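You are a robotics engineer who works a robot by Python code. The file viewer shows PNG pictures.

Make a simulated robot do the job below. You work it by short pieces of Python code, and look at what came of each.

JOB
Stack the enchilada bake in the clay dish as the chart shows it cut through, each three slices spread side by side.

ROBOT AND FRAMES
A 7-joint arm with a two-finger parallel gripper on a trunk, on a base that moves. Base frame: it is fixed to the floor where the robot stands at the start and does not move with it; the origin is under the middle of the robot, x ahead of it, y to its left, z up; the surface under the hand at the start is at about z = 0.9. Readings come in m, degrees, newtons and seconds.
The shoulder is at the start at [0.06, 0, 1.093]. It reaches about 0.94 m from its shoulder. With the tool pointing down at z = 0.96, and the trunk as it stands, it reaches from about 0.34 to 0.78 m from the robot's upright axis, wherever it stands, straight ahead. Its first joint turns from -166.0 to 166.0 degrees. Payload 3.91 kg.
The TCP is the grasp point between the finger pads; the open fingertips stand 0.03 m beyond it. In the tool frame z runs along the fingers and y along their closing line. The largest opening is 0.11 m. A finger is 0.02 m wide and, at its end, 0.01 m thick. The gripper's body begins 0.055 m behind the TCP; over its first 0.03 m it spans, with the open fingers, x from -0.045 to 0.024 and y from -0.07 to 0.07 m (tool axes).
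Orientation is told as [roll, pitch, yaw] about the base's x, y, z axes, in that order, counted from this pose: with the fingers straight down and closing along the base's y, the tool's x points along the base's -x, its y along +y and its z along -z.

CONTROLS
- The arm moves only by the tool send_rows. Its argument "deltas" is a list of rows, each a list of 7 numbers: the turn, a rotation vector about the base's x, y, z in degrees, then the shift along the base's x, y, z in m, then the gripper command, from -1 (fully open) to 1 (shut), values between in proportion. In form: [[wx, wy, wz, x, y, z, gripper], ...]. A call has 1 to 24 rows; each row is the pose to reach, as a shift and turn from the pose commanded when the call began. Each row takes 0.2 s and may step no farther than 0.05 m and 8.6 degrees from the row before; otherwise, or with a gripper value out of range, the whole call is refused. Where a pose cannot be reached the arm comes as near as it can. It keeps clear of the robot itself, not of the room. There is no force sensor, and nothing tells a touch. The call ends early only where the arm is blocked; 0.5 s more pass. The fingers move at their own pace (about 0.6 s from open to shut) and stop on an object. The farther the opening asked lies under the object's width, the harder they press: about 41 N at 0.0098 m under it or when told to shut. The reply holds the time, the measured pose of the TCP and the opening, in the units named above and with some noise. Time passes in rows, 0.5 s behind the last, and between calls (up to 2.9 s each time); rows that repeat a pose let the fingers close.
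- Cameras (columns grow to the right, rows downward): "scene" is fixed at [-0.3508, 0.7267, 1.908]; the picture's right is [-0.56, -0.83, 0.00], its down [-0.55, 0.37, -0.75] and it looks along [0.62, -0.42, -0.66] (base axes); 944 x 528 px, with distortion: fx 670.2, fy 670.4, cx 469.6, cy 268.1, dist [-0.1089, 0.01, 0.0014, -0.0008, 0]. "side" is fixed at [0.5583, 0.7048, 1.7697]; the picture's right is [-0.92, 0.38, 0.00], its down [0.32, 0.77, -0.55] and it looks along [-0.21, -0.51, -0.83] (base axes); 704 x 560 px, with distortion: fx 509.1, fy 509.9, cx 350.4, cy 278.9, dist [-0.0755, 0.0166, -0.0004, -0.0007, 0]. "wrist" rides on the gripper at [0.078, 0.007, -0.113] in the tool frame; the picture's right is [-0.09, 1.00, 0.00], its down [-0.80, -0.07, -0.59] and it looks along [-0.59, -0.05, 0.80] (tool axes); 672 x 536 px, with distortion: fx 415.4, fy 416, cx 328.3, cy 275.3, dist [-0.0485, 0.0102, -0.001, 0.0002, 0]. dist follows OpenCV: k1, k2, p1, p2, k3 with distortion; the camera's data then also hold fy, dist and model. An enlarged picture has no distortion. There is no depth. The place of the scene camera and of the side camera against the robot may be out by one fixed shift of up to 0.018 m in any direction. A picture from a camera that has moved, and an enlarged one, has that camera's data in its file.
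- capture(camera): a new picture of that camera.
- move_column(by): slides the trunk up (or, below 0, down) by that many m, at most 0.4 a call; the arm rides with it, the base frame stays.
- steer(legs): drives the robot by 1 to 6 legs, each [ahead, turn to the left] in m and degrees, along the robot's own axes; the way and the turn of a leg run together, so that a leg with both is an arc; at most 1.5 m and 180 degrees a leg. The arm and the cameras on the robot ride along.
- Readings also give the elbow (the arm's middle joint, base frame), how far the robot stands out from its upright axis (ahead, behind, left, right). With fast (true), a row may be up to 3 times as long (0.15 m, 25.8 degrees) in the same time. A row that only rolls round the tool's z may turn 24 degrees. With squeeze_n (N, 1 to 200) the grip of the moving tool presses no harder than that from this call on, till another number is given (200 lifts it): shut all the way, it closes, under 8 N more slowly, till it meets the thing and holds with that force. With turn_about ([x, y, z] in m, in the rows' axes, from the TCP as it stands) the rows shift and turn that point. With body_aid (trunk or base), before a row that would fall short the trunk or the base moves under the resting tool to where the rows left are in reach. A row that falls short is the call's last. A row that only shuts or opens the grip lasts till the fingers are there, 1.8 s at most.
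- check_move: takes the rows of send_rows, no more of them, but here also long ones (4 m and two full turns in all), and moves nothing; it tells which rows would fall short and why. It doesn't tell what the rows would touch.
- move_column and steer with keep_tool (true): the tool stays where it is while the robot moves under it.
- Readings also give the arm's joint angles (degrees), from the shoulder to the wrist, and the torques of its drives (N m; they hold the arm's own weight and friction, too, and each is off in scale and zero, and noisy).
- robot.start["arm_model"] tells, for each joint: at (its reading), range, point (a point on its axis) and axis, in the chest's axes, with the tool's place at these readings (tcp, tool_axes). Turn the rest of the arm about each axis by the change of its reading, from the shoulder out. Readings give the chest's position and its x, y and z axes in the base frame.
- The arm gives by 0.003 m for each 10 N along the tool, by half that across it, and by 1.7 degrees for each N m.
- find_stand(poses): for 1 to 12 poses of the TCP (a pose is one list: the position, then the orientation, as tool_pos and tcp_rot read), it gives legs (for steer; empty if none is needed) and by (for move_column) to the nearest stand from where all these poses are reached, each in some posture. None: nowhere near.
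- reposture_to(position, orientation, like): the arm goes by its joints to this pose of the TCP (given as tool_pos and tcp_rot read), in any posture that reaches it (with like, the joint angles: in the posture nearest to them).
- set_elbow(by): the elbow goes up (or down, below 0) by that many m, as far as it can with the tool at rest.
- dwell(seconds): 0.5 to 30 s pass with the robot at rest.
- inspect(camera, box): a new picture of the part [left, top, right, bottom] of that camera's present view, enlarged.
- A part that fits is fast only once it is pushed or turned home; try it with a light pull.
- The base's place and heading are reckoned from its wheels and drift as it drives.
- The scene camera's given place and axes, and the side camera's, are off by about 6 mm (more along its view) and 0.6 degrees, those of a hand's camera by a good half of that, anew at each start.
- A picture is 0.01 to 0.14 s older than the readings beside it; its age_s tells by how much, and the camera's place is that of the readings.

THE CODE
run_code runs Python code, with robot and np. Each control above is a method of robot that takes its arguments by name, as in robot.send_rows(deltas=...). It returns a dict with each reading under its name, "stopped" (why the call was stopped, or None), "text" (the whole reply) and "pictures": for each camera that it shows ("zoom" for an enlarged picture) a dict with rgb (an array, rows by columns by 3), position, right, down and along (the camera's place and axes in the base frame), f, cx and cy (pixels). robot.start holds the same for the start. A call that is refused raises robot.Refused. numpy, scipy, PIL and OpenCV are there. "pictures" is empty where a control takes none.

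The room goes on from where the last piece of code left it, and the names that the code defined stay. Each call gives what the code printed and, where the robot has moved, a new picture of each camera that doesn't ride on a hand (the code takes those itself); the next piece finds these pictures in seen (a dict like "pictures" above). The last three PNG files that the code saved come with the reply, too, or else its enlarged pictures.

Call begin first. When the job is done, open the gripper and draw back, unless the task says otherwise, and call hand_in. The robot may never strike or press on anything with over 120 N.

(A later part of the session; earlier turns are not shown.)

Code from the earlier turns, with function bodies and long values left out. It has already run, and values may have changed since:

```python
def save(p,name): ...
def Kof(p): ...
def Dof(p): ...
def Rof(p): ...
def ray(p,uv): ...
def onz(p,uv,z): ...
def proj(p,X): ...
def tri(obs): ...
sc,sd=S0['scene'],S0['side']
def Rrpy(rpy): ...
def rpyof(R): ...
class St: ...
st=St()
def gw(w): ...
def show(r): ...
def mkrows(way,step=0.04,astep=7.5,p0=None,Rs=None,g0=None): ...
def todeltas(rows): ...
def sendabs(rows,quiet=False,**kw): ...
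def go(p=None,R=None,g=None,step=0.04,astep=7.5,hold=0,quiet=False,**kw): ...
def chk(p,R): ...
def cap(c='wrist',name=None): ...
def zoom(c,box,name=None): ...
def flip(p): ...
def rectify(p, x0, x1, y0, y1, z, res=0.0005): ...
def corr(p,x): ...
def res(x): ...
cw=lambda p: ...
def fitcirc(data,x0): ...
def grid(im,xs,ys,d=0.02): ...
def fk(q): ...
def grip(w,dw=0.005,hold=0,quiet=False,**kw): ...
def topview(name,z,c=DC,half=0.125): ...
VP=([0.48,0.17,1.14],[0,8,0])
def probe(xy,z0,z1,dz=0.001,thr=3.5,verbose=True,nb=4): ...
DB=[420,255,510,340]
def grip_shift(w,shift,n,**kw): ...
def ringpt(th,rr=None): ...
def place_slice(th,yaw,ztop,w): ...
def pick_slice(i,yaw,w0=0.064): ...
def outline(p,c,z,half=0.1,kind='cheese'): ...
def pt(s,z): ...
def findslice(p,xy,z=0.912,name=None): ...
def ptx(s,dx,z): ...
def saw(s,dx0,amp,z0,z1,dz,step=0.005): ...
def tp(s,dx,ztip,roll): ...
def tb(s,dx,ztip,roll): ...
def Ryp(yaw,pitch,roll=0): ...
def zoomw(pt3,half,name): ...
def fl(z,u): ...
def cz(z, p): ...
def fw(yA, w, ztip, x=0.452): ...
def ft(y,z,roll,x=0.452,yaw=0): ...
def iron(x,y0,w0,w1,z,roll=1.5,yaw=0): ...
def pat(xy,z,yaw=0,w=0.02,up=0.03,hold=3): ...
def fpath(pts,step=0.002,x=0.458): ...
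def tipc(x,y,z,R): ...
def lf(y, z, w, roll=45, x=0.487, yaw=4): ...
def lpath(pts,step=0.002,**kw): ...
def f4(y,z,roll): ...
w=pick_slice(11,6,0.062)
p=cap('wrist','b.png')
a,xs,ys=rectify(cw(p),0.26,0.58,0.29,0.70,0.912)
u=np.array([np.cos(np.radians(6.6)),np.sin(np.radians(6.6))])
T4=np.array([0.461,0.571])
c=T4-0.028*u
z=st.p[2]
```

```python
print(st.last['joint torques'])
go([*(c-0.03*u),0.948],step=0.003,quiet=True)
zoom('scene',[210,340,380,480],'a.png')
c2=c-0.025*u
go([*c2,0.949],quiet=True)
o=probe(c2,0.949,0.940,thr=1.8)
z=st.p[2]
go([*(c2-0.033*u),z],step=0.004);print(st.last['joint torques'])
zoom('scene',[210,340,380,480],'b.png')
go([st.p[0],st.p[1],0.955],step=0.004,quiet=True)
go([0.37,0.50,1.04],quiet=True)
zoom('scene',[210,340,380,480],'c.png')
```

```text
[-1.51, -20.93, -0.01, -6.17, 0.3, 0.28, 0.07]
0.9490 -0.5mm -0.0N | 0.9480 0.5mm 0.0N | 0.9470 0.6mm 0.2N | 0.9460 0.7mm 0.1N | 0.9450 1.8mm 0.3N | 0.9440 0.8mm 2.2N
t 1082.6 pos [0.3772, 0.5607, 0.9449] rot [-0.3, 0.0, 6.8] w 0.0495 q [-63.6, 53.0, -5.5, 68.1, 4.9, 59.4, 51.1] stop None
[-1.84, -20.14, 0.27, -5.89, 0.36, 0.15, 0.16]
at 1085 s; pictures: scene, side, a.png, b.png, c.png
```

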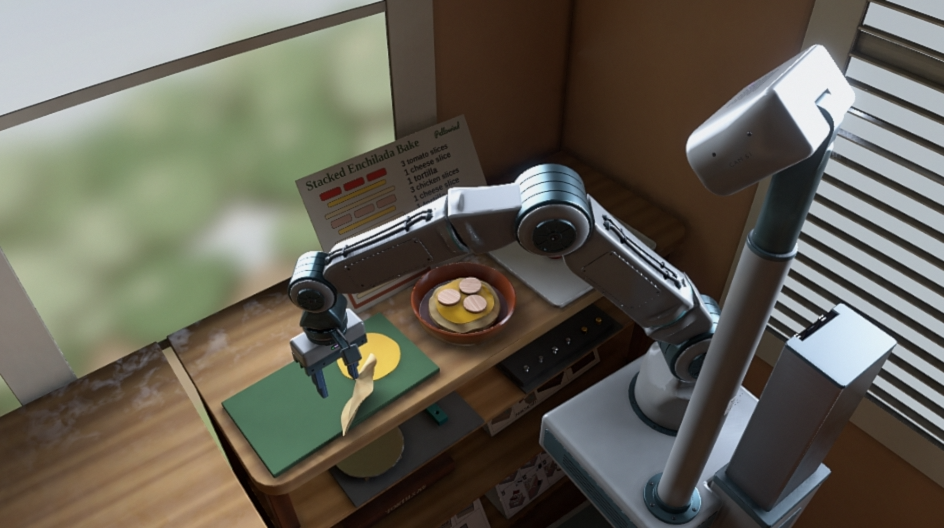

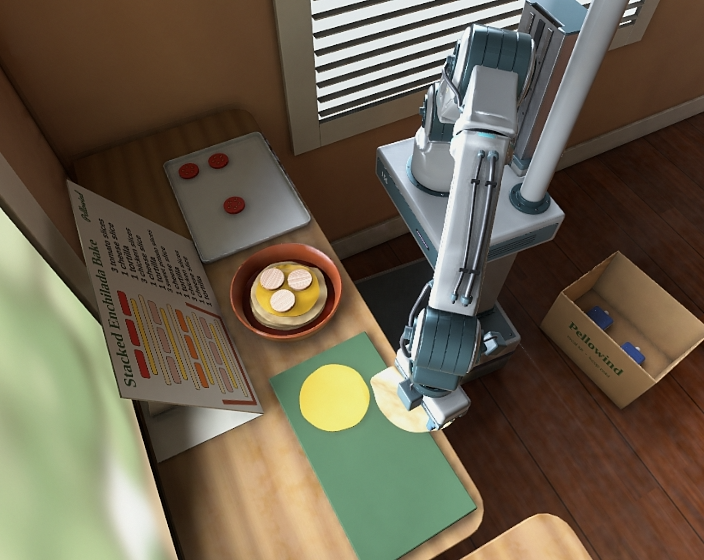

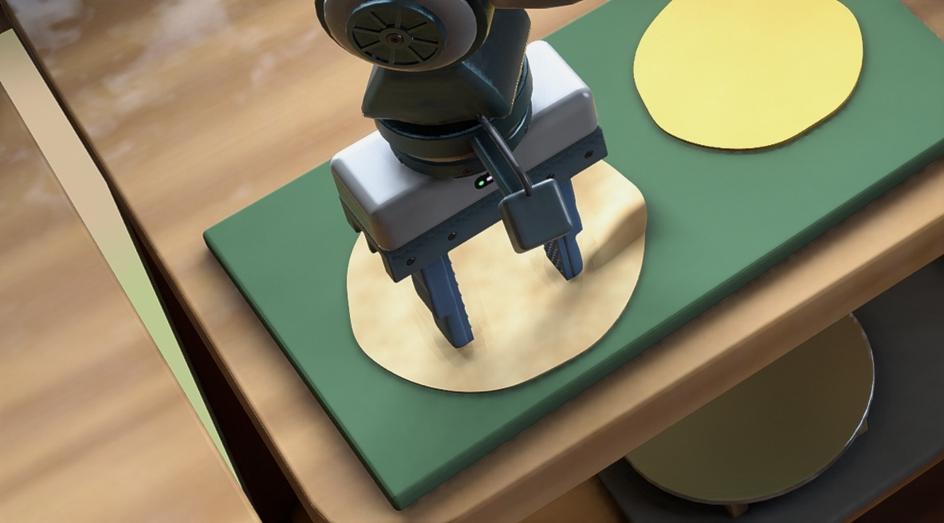

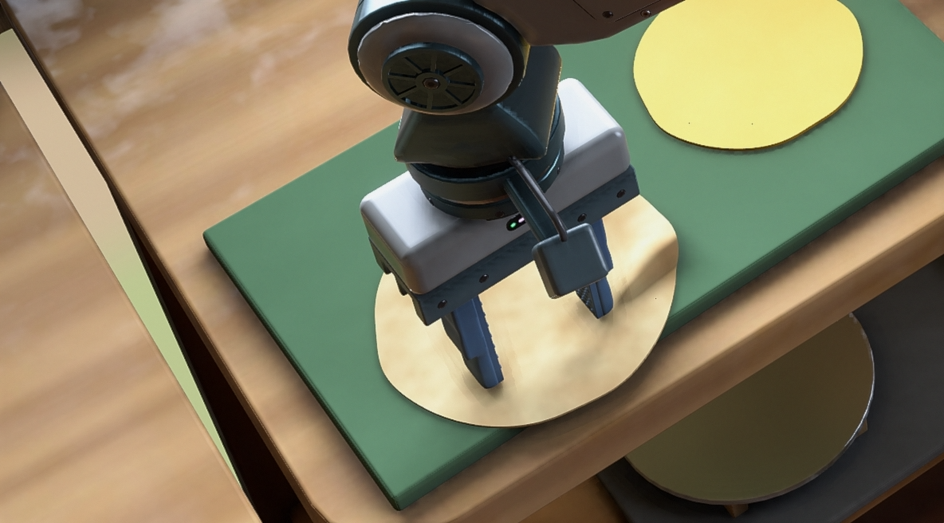

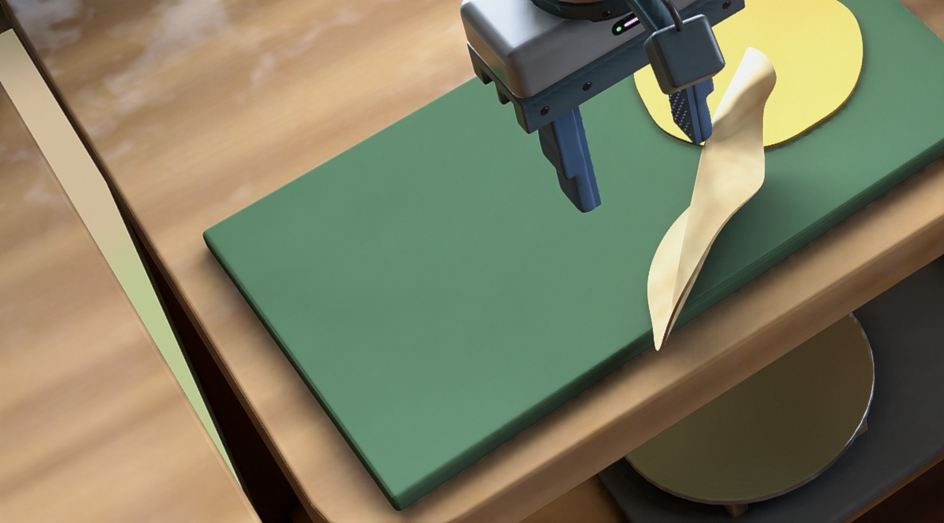

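```python
go([0.45,0.53,1.04],step=0.015)
zoom('scene',[210,320,400,480],'a.png');cap('wrist','b.png');zoom('side',[320,350,490,550],'c.png')
```

```text
t 1088.6 pos [0.4498, 0.5296, 1.0391] rot [-0.1, 0.2, 6.6] w 0.0495 q [-57.1, 49.9, -7.4, 58.0, 6.0, 72.6, 43.9] stop None
at 1089 s; pictures: scene, side, a.png, b.png, c.png
```

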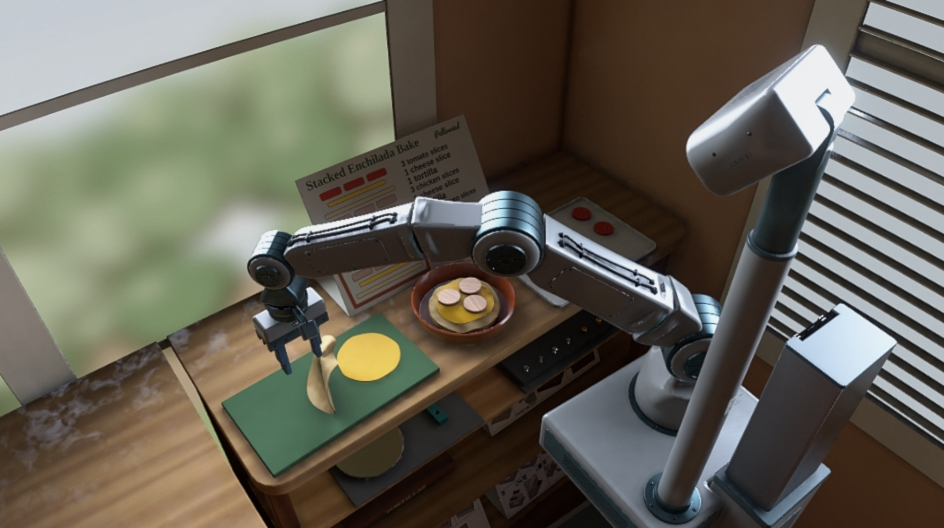

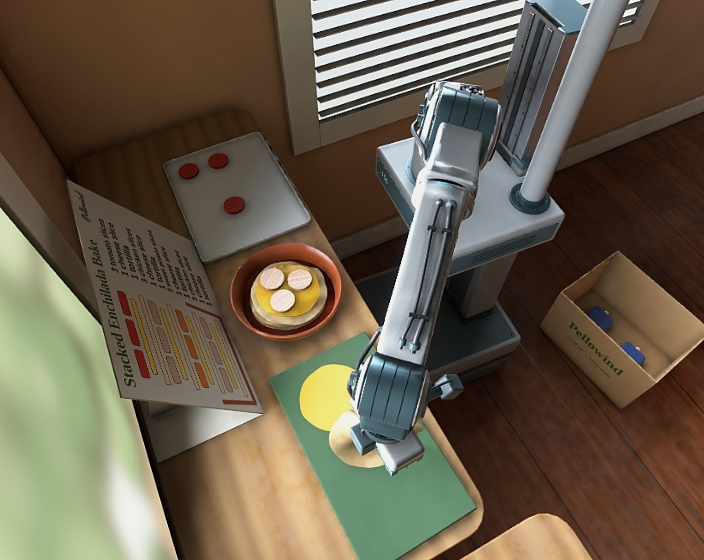

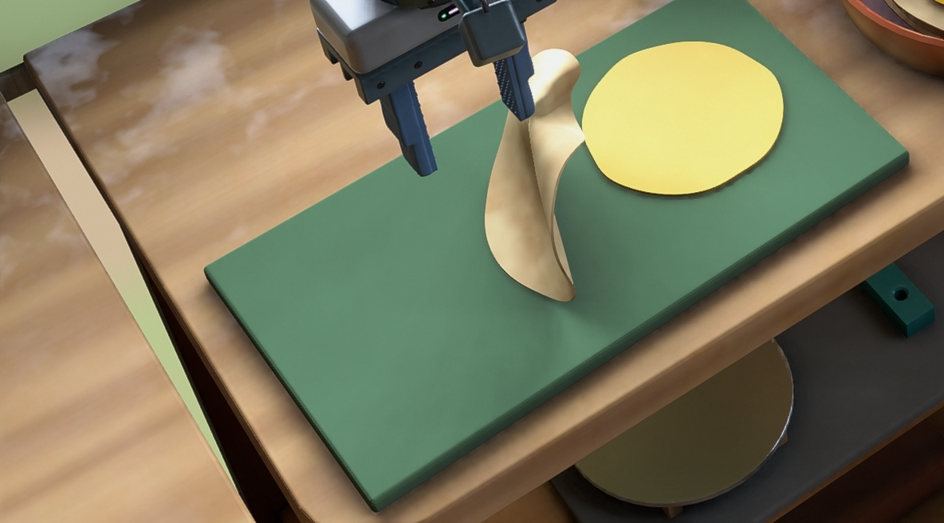

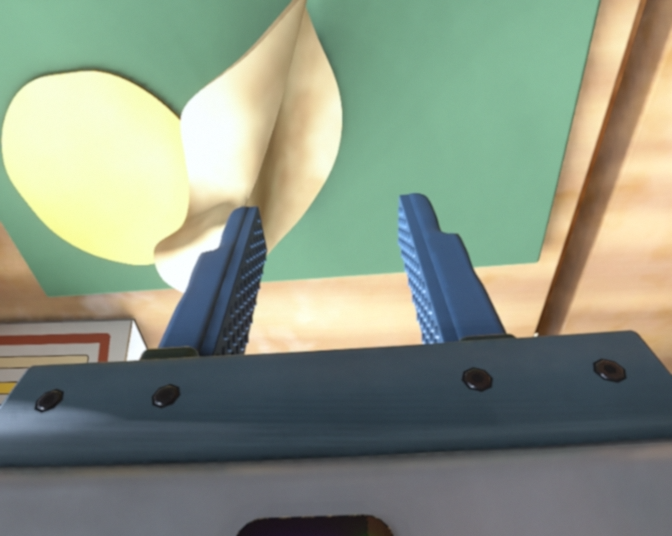

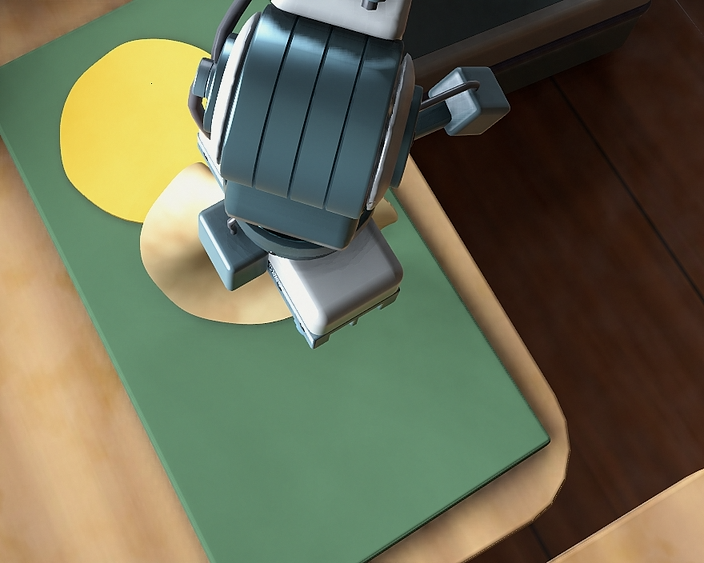

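```python
go([0.45,0.53,1.055],step=0.008,quiet=True)
go([0.455,0.575,1.055],step=0.01)
za=zoom('scene',[210,320,400,480],'a.png');pw=cap('wrist','b.png');zs=zoom('side',[320,370,490,560],'c.png')
```

```text
t 1091.9 pos [0.4537, 0.576, 1.0541] rot [-0.1, 0.1, 6.6] w 0.0495 q [-57.7, 59.5, -7.0, 36.9, 6.1, 84.1, 46.9] stop None
at 1093 s; pictures: scene, side, a.png, b.png, c.png
```

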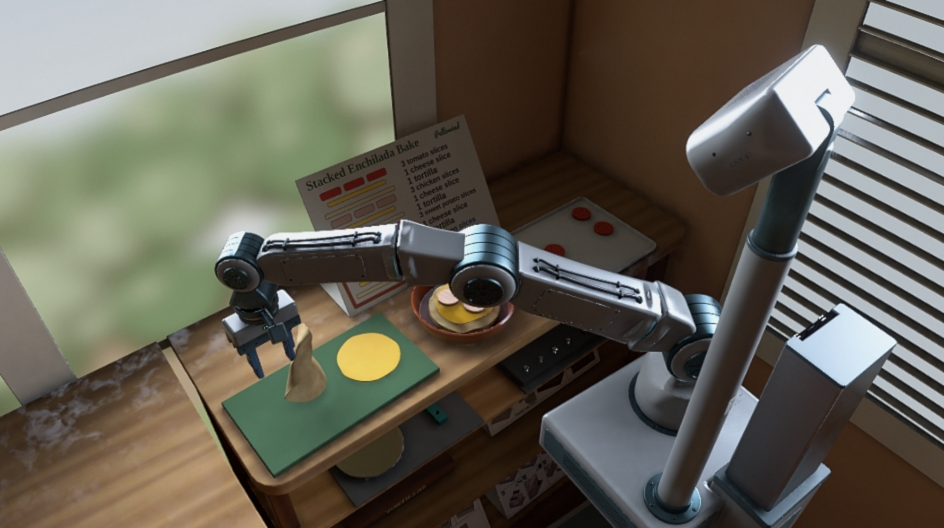

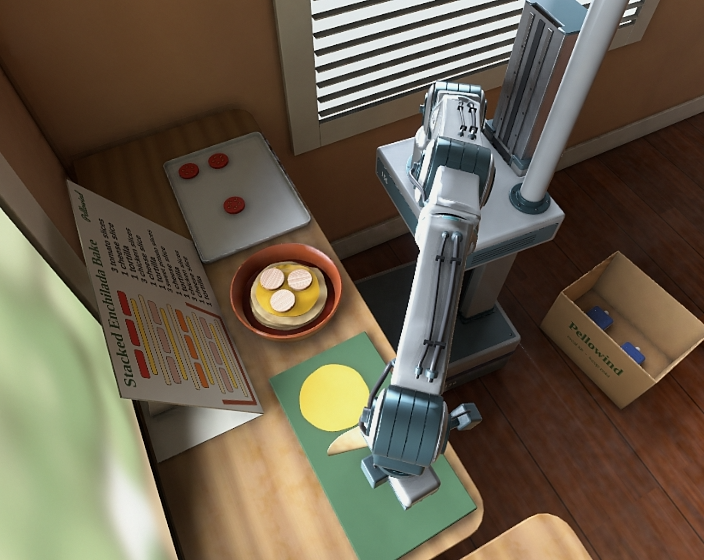

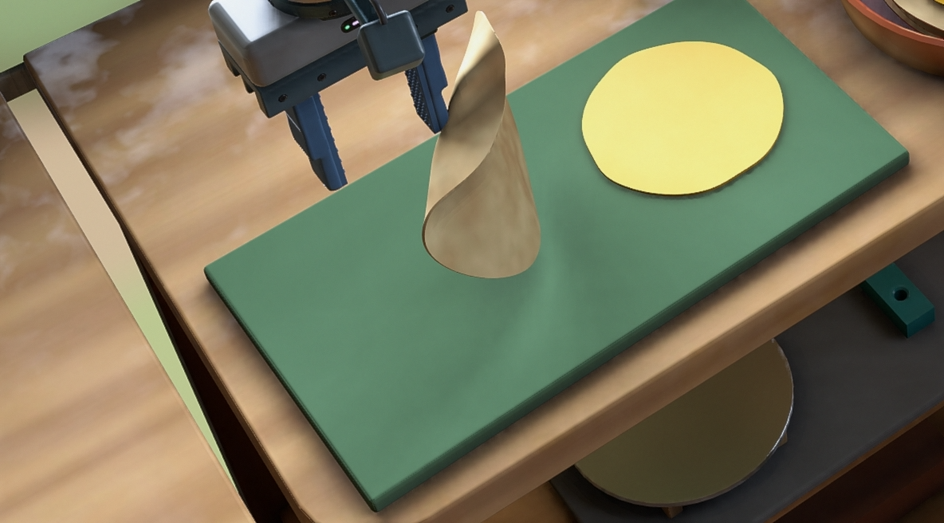

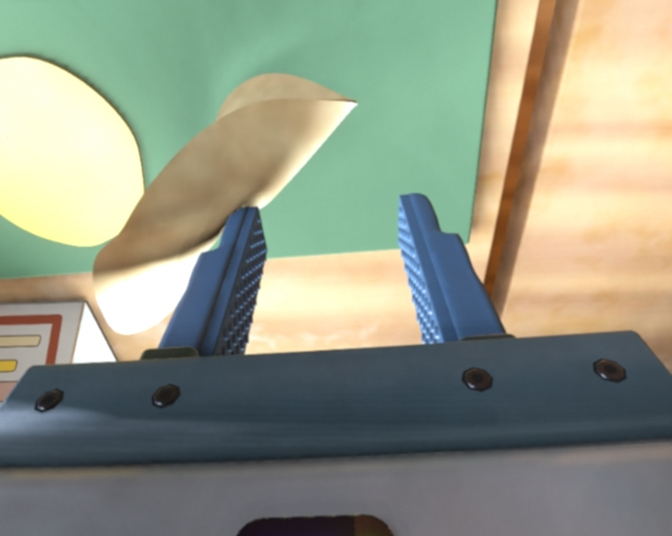

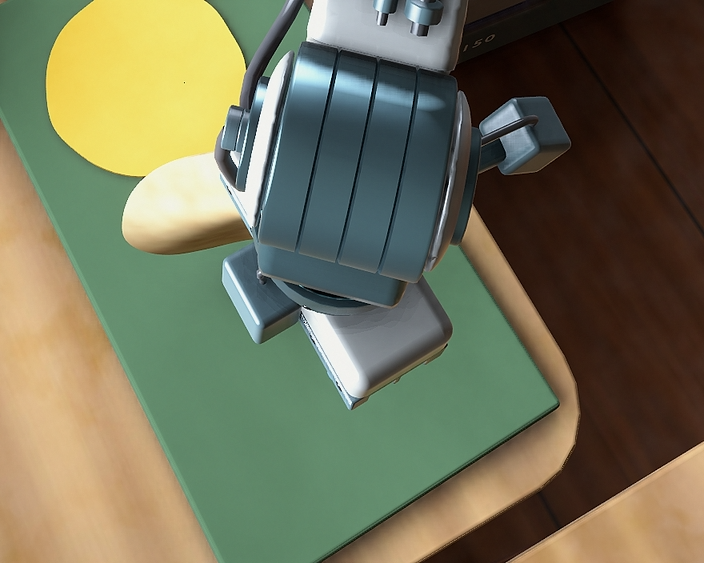

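```python
def cs(z,base,raw):
    A=np.array([raw['right'],raw['down'],raw['along']]);B=np.array([base['right'],base['down'],base['along']]);M=B.T@A
    o=dict(z)
    for k in ['right','down','along']: o[k]=M@np.array(z[k])
    o['position']=np.array(base['position']);return o
ZA=cs(za,sc,robot.start['pictures']['scene']);W=cw(pw)
for a,b in [((423,235),(355,103)),((495,277),(262,74)),((480,277),(285,75)),((525,270),(235,90)),((480,12),(97,265))]:
    print(a,b,tri([(ZA,a),(W,b)]))
```

```text
(423, 235) (355, 103) (array([0.4225, 0.5861, 0.9771]), [0.0003896957482471422, 0.00038969574824697796])
(495, 277) (262, 74) (array([0.4244, 0.5453, 0.9136]), [0.008341068441109845, 0.008341068441109668])
(480, 277) (285, 75) (array([0.424 , 0.5561, 0.9191]), [0.005667417335786004, 0.005667417335786026])
(525, 270) (235, 90) (array([0.4375, 0.5246, 0.8916]), [0.008499801578904483, 0.008499801578904656])
(480, 12) (97, 265) (array([0.4259, 0.5277, 1.1068]), [0.006055293126501723, 0.006055293126501868])
at 1093 s; pictures: none, as the robot has not moved
```

```python
def sf(x,y,z,rpy):
    R=Rrpy(rpy);return (np.array([x,y,z])+R[:,1]*0.03-0.03*R[:,2],R,None)
R0=[8,-8,6.6]
print(chk(*sf(0.50,0.59,1.025,R0)[:2]))
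sendabs(mkrows([sf(0.50,0.59,1.025,R0)],step=0.008,astep=2),quiet=True)
zoom('scene',[210,320,400,480],'a.png')
sendabs(mkrows([sf(0.495,0.584,1.012,R0),sf(0.483,0.570,1.003,R0),sf(0.47,0.556,0.995,R0)],step=0.004,astep=2))
za=zoom('scene',[210,320,400,480],'b.png');pw=cap('wrist','c.png')
```

```text
Traceback (most recent call last):
  File "code153", line 4, in <module>
    print(chk(*sf(0.50,0.59,1.025,R0)[:2]))
               ~~^^^^^^^^^^^^^^^^^^^^
  File "code153", line 2, in sf
    R=Rrpy(rpy);return (np.array([x,y,z])+R[:,1]*0.03-0.03*R[:,2],R,None)
                                          ~^^^^^
IndexError: too many indices for array: array is 1-dimensional, but 2 were indexed
at 1093 s; pictures: none, as the robot has not moved
```

```python
R0=np.diag([-1.,1.,-1.])
assert np.allclose(Rrpy([0,0,6.6]),st.R,atol=1e-6)
RL=[8,-8,6.6]
print(chk(*sf(0.50,0.59,1.025,RL)[:2]))
sendabs(mkrows([sf(0.50,0.59,1.025,RL)],step=0.008,astep=2),quiet=True)
zoom('scene',[210,320,400,480],'a.png')
sendabs(mkrows([sf(0.495,0.584,1.012,RL),sf(0.483,0.570,1.003,RL),sf(0.47,0.556,0.995,RL)],step=0.004,astep=2))
za=zoom('scene',[210,320,400,480],'b.png');pw=cap('wrist','c.png')
```

```text
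every row is in reach
t 1102.0 pos [0.4638, 0.5796, 1.0285] rot [7.9, -8.2, 6.5] w 0.0495 q [-58.8, 52.0, -7.1, 56.5, 5.6, 60.5, 45.6] stop None
at 1102 s; pictures: scene, side, a.png, b.png, c.png
```

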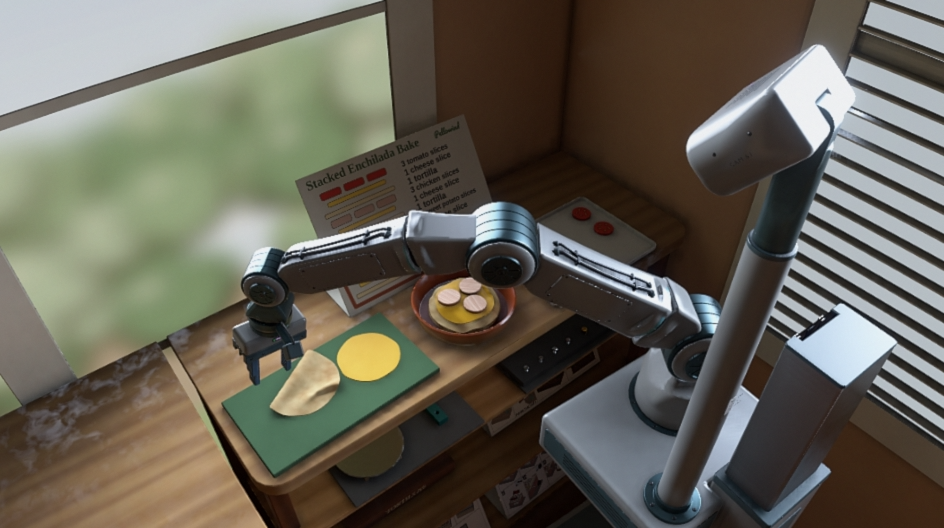

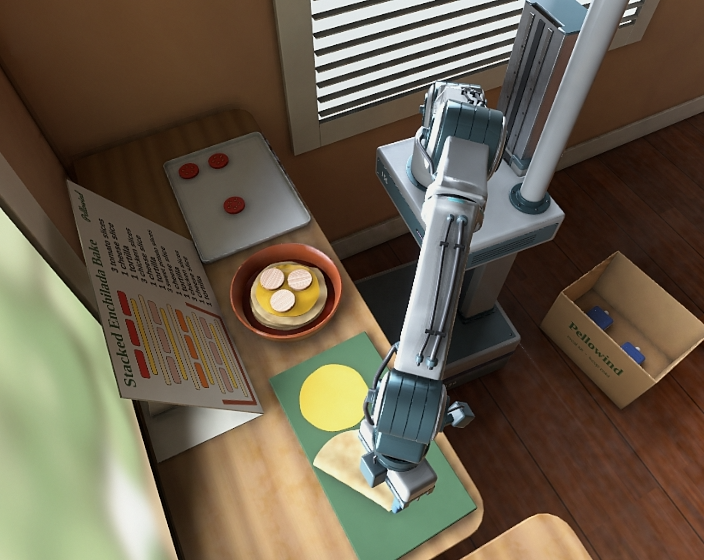

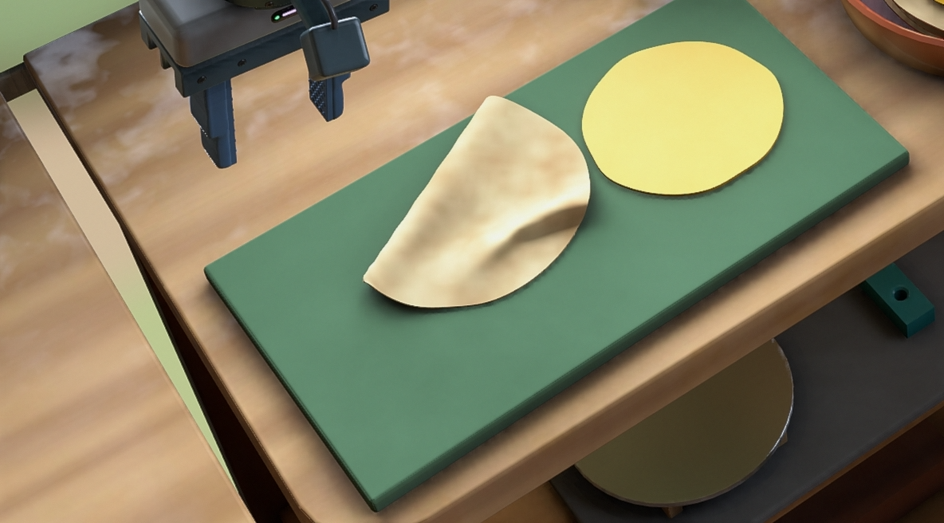

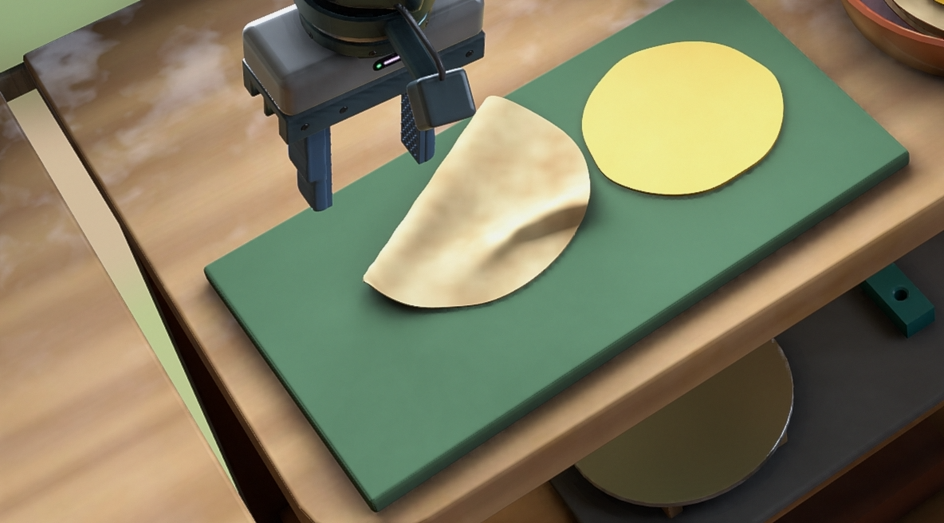

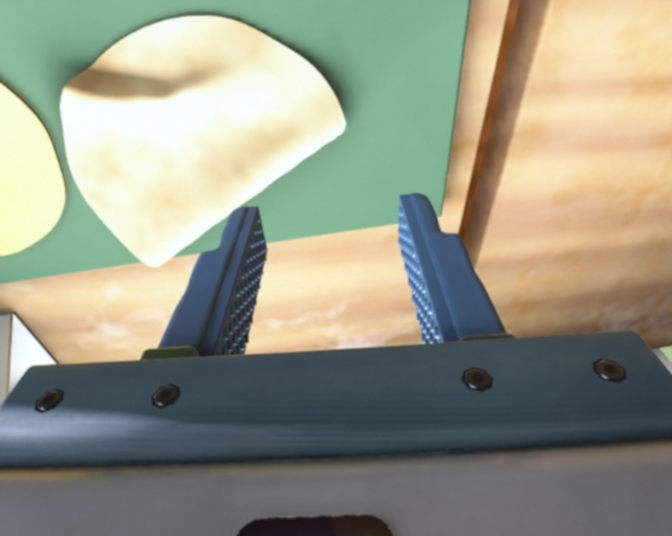

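```python
go([0.44,0.53,1.07],[0,8,0],g=-1,quiet=True)
pa=topview('a.png',0.918,c=(0.47,0.54),half=0.11)
go([0.38,0.48,1.02],Ryp(35,-35),quiet=True)
go([0.385,0.48,0.965],quiet=True)
pb,zb=zoomw([0.46,0.53,0.918],190,'b.png')
go([0.385,0.48,1.0],quiet=True)
go([0.375,0.56,1.0],Ryp(-10,-38),quiet=True)
go([0.375,0.56,0.965],quiet=True)
pc,zc=zoomw([0.46,0.54,0.918],190,'c.png')
go([0.38,0.55,1.02])
```

```text
t 1110.7 pos [0.3785, 0.5503, 1.0216] rot [-0.2, -38.1, -9.8] w 0.11 q [-95.6, 51.2, -41.8, 79.4, -7.8, 49.7, 83.3] stop None
at 1111 s; pictures: scene, side, a.png, b.png, c.png
```

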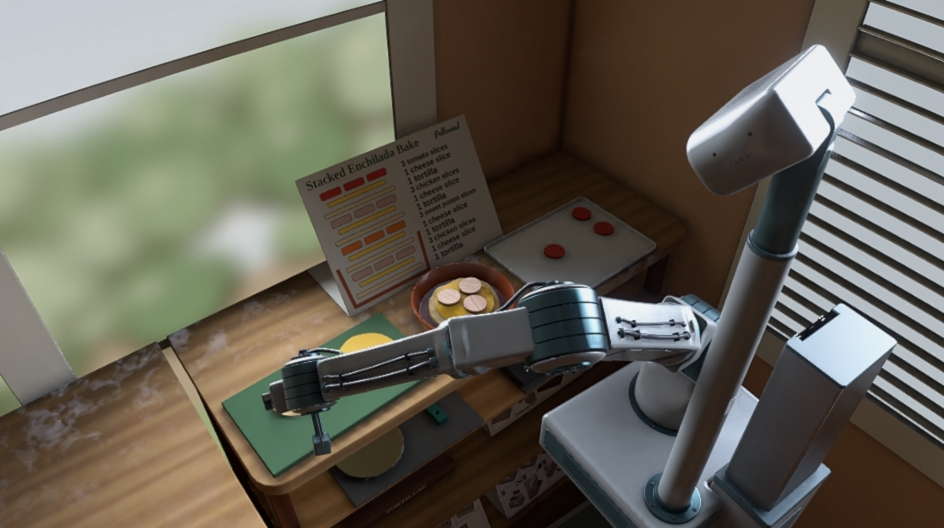

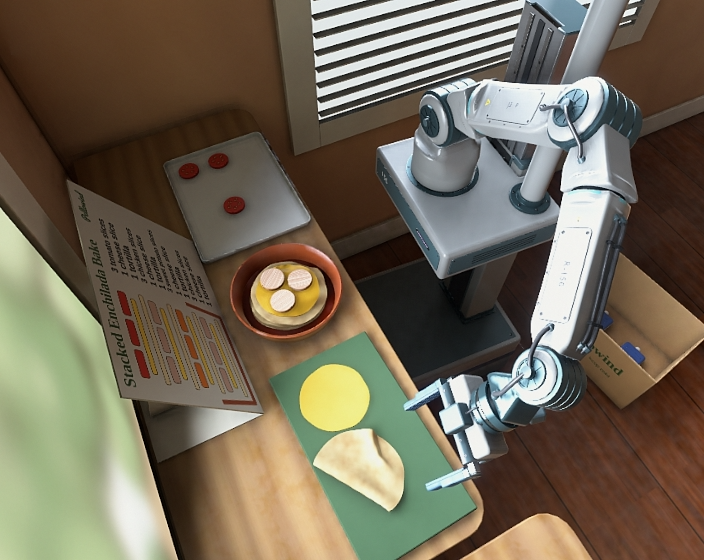

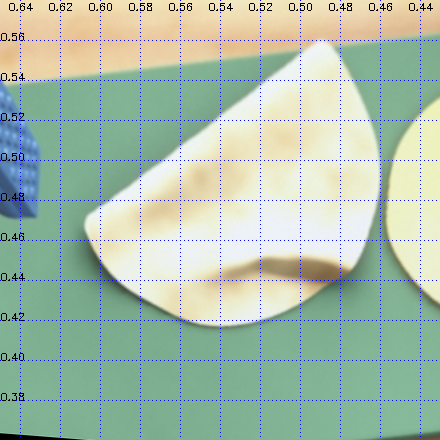

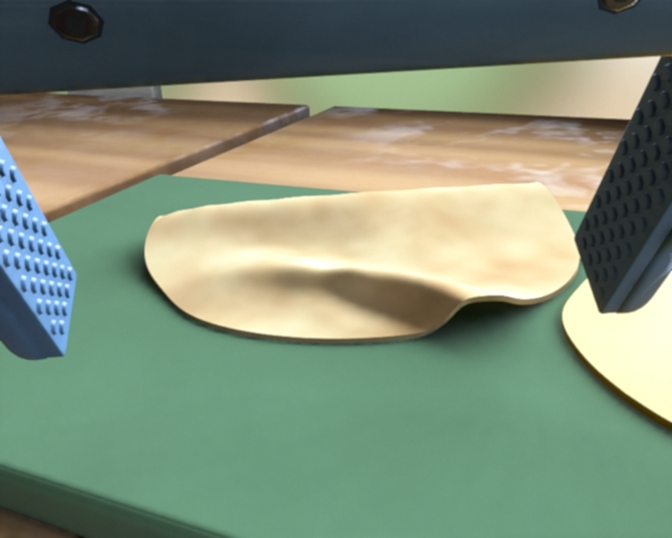

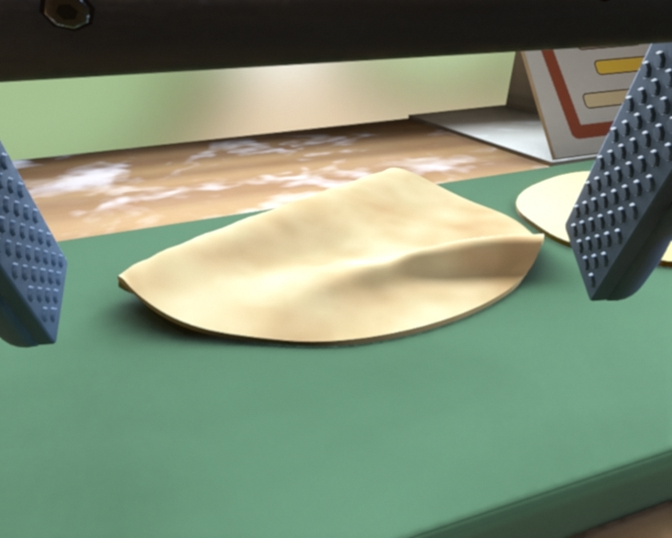

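```python
Zb=cz(zb,pb);Zc=cz(zc,pc)
print(tri([(Zb,fl(zb,(463,299))),(Zc,fl(zc,(541,235)))]))
print(tri([(Zb,fl(zb,(160,216))),(Zc,fl(zc,(120,275)))]))
print(tri([(Zb,fl(zb,(543,184))),(Zc,fl(zc,(395,168)))]))
go([0.40,0.42,1.02],Ryp(62,-35),quiet=True)
go([0.41,0.42,0.97],quiet=True)
pd,zd=zoomw([0.455,0.485,0.918],130,'b.png')
go([0.41,0.42,1.02])
```

```text
(array([0.4398, 0.4773, 0.9261]), [0.0006724787977923695, 0.0006724787977924859])
(array([0.4602, 0.6067, 0.925 ]), [0.0004616352947780155, 0.00046163529477847654])
(array([0.5515, 0.4866, 0.9258]), [9.74364464944366e-05, 9.743644649465305e-05])
t 1115.0 pos [0.409, 0.4208, 1.018] rot [-0.3, -35.1, 62.1] w 0.11 q [-23.4, 25.3, 28.5, 118.2, -28.8, 5.9, 11.6] stop None
at 1115 s; pictures: scene, side, b.png
```

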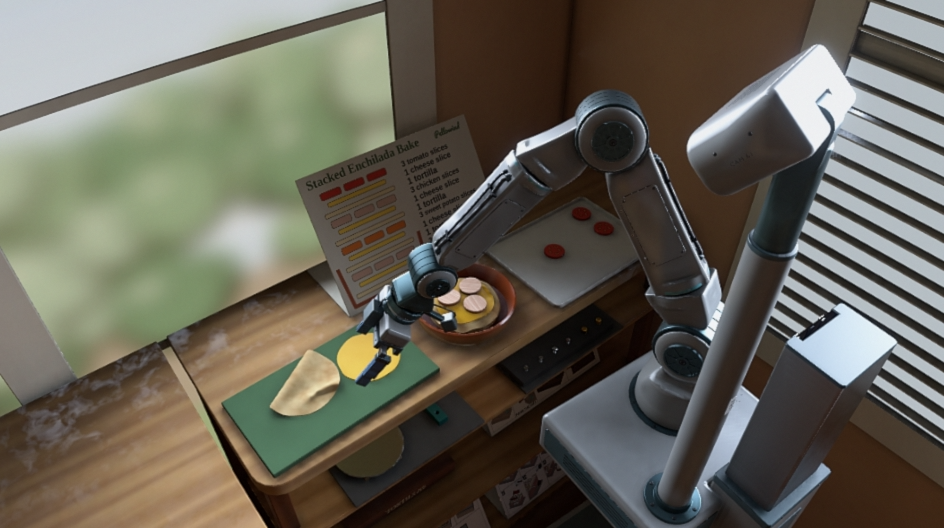

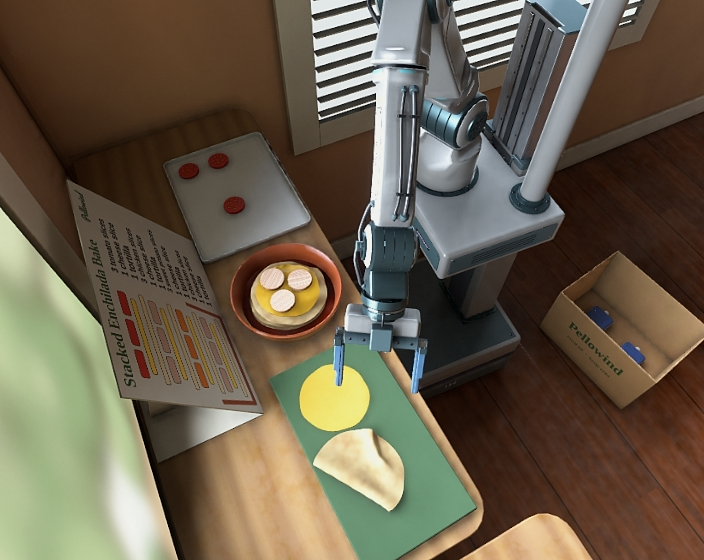

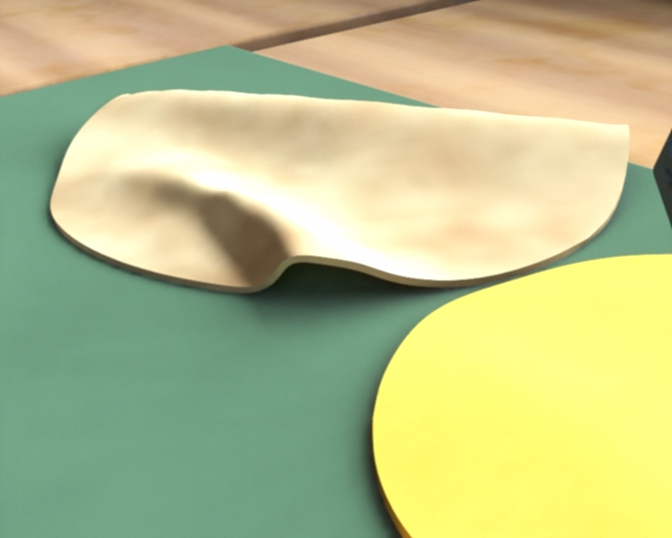

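```python
Zd=cz(zd,pd)
print(tri([(Zb,fl(zb,(463,299))),(Zc,fl(zc,(541,235))),(Zd,fl(zd,(293,260)))]))
# edge curve from the two views: for each point in d, best match on b's edge
eb=np.array([(400,340),(425,334),(442,325),(453,311),(463,300),(480,298),(500,299),(520,303),(540,299),(560,287),(575,268)],float)
t=np.linspace(0,len(eb)-1,200);EB=np.c_[np.interp(t,range(len(eb)),eb[:,0]),np.interp(t,range(len(eb)),eb[:,1])]
for q in [(250,290),(275,278),(293,261),(320,261),(350,266),(380,275),(420,283)]:
    rs=[tri([(Zb,fl(zb,e)),(Zd,fl(zd,q))]) for e in EB];k=np.argmin([r[1][0] for r in rs]);print(q,EB[k].round(),rs[k])
```

```text
(array([0.4403, 0.4773, 0.926 ]), [0.0008460026633208851, 0.0005595437074429903, 0.0003300839980224023])
(250, 290) [443. 323.] (array([0.4318, 0.4797, 0.9213]), [1.942592027273602e-05, 1.94259202729397e-05])
(275, 278) [521. 303.] (array([0.4251, 0.4575, 0.9346]), [1.1409092156120729e-05, 1.1409092156254315e-05])
(293, 261) [563. 283.] (array([0.4231, 0.4477, 0.9422]), [4.4617309935567164e-05, 4.4617309935660913e-05])
(320, 261) [564. 281.] (array([0.429 , 0.4487, 0.9401]), [3.254704156550204e-05, 3.254704156541864e-05])
(350, 266) [563. 283.] (array([0.4364, 0.4507, 0.9362]), [2.504954109999232e-05, 2.504954110005781e-05])
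(380, 275) [463. 300.] (array([0.4705, 0.4892, 0.9093]), [4.072059817348702e-06, 4.072059817155904e-06])
(420, 283) [460. 304.] (array([0.4882, 0.497 , 0.8988]), [2.5676559474487152e-06, 2.567655947448815e-06])
at 1115 s; pictures: none, as the robot has not moved
```

```python
YW=-35; dn=np.array([-np.sin(np.radians(YW)),np.cos(np.radians(YW))]); E=np.array([0.4455,0.4732])
def le(s,z,w,roll=50):
    xy=E+dn*s;return lf(xy[1],z,w,roll=roll,x=xy[0],yaw=YW)
def lepath(pts,step=0.002):
    rows=[];P=np.array(pts,float);sc_=np.array([1,1,1,0.001])
    for a,b in zip(P[:-1],P[1:]):
        n=max(1,int(np.ceil(np.abs((b-a)*sc_).max()/step)))
        rows+=[le(*(a+(b-a)*i/n)) for i in range(1,n+1)]
    return sendabs(rows)
go([0.42,0.44,1.03],[0,0,0],g=gw(0.03),quiet=True)
print(chk(*le(-0.007,0.92,0.03)[:2]))
sendabs(mkrows([le(-0.012,0.99,0.03)]),quiet=True)
sendabs(mkrows([le(-0.007,0.93,0.03)],step=0.01))
dz=st.p[2]-0.93
o=probe(st.p[:2].copy(),0.926+dz,0.916+dz,thr=1.5); print('pad z',st.p[2]-dz)
zp=st.p[2]-dz
zoom('scene',[270,330,380,430],'a.png');cap('wrist','b.png');zoom('side',[320,390,420,490],'c.png')
```

```text
every row is in reach
t 1121.6 pos [0.4331, 0.4563, 0.9603] rot [49.9, -0.1, -35.1] w 0.0301 q [-28.4, 37.0, 25.2, 119.7, 12.5, -24.3, 63.3] stop None
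0.9568 -1.3mm -0.0N | 0.9558 -0.3mm 0.2N | 0.9548 0.3mm 0.2N | 0.9538 -0.9mm -0.2N | 0.9528 -1.7mm 0.9N | 0.9518 -0.6mm 0.5N | 0.9508 0.2mm 0.2N | 0.9498 1.1mm 3.2N
pad z 0.919
at 1125 s; pictures: scene, side, a.png, b.png, c.png
```

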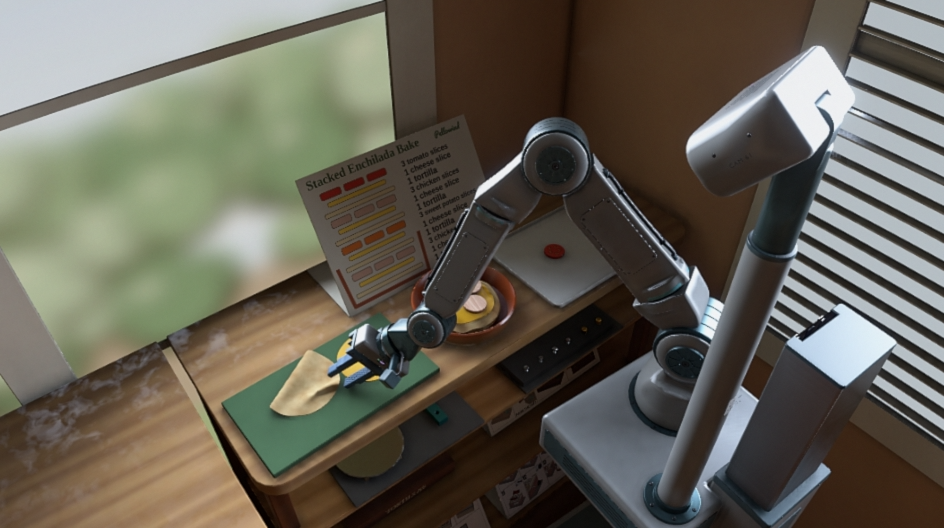

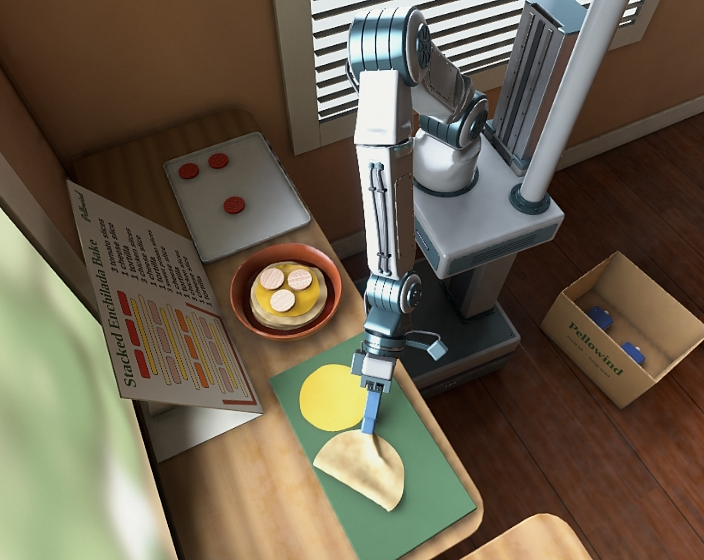

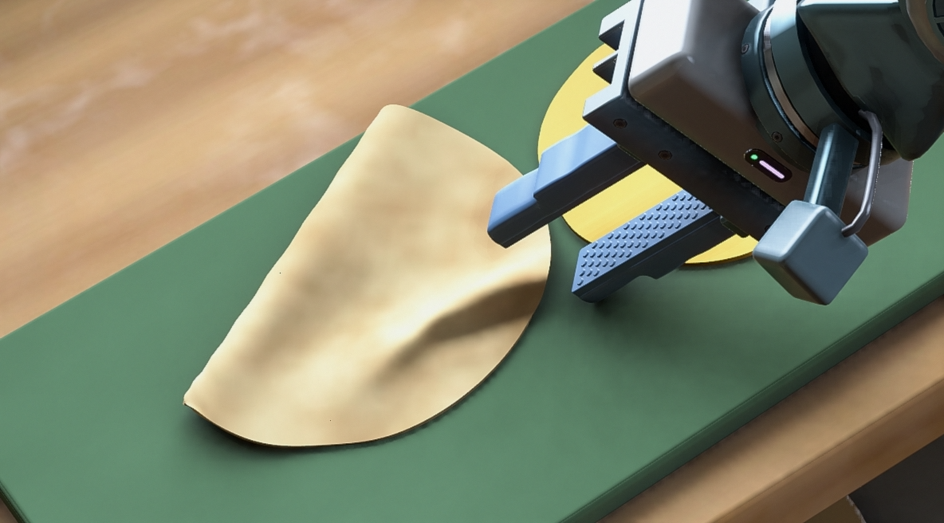

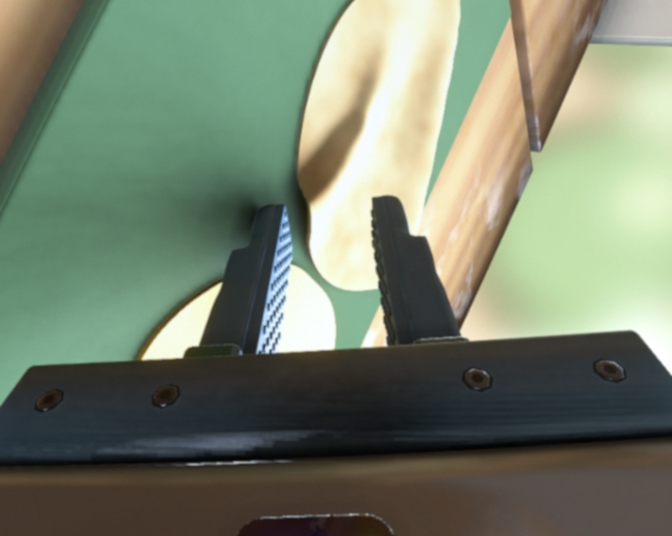

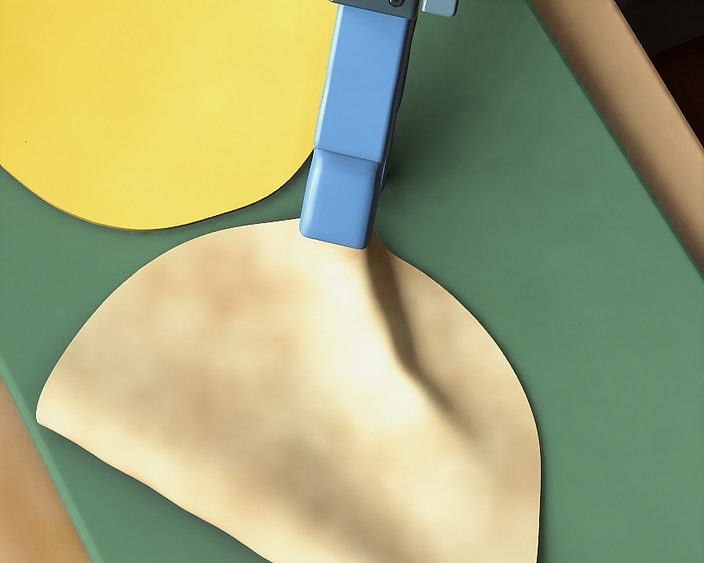

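```python
lepath([(-0.007,0.9203,0.03,50),(0.005,0.9203,0.03,50)],step=0.002)
zoom('scene',[290,340,360,410],'a.png')
lepath([(0.005,0.9203,0.03,50),(0.011,0.922,0.03,50),(0.016,0.926,0.03,48)],step=0.002)
zoom('scene',[290,340,360,410],'b.png');cap('wrist','c.png')
```

```text
t 1126.7 pos [0.4408, 0.4655, 0.951] rot [49.8, 0.1, -35.1] w 0.0298 q [-29.3, 39.3, 24.6, 117.2, 12.8, -24.1, 62.6] stop None
t 1128.2 pos [0.4472, 0.4765, 0.9566] rot [47.9, -0.1, -35.1] w 0.0297 q [-31.8, 38.7, 22.2, 113.9, 15.9, -19.0, 61.1] stop None
at 1128 s; pictures: scene, side, a.png, b.png, c.png
```

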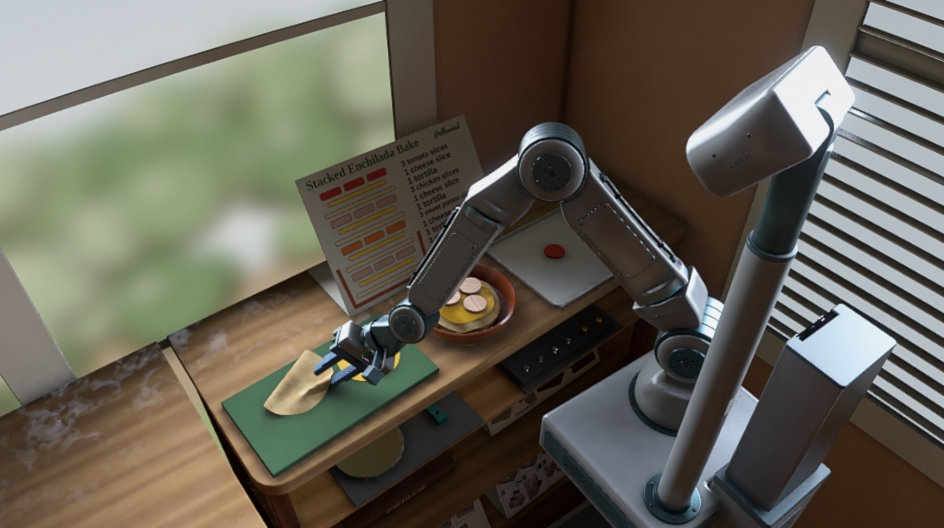

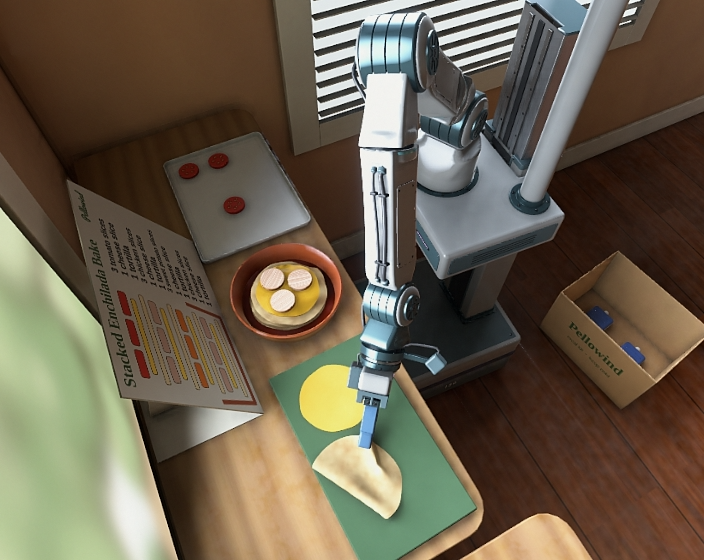

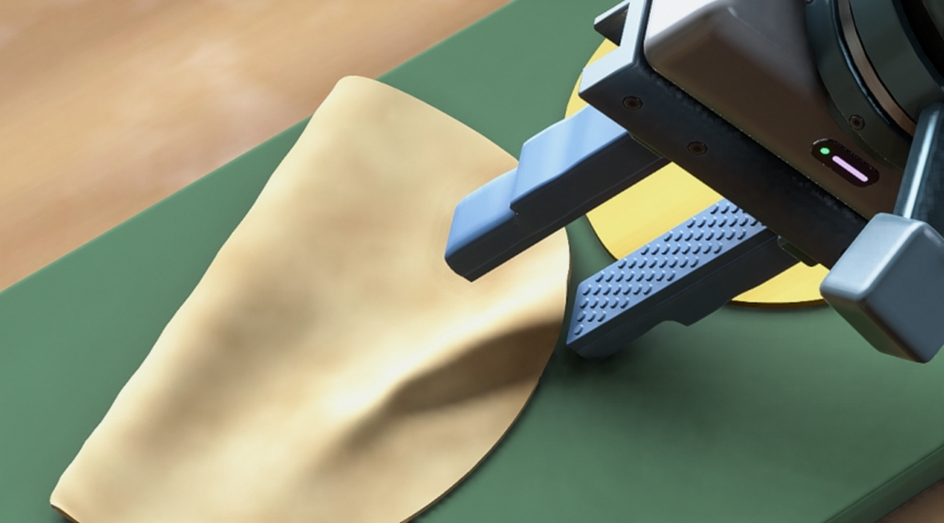

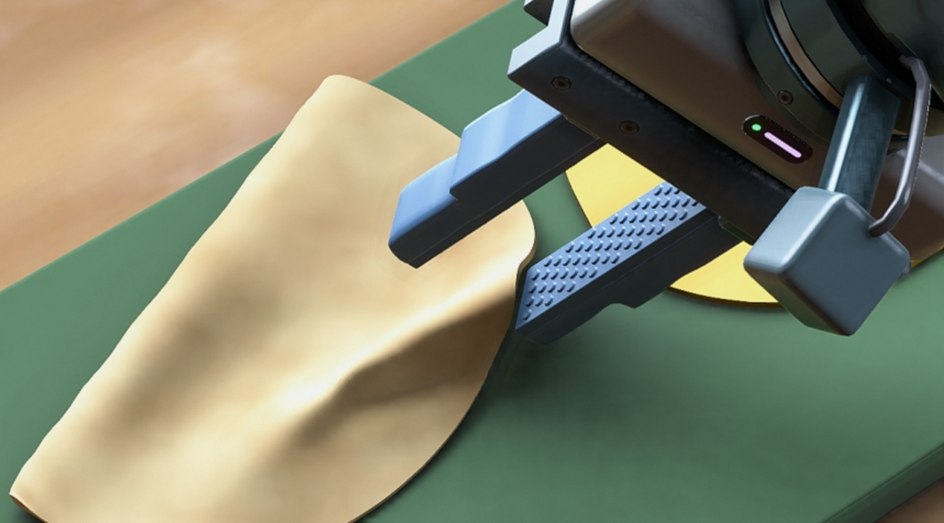

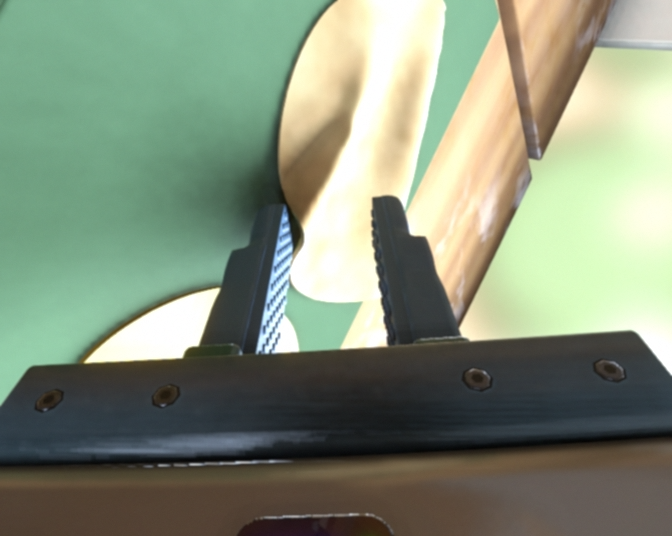

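```python
zoom('wrist',[220,150,380,310],'a.png');zoom('side',[340,415,395,465],'b.png');zoom('scene',[315,365,345,395],'c.png')
```

```text
at 1128 s; pictures: a.png, b.png, c.png
```

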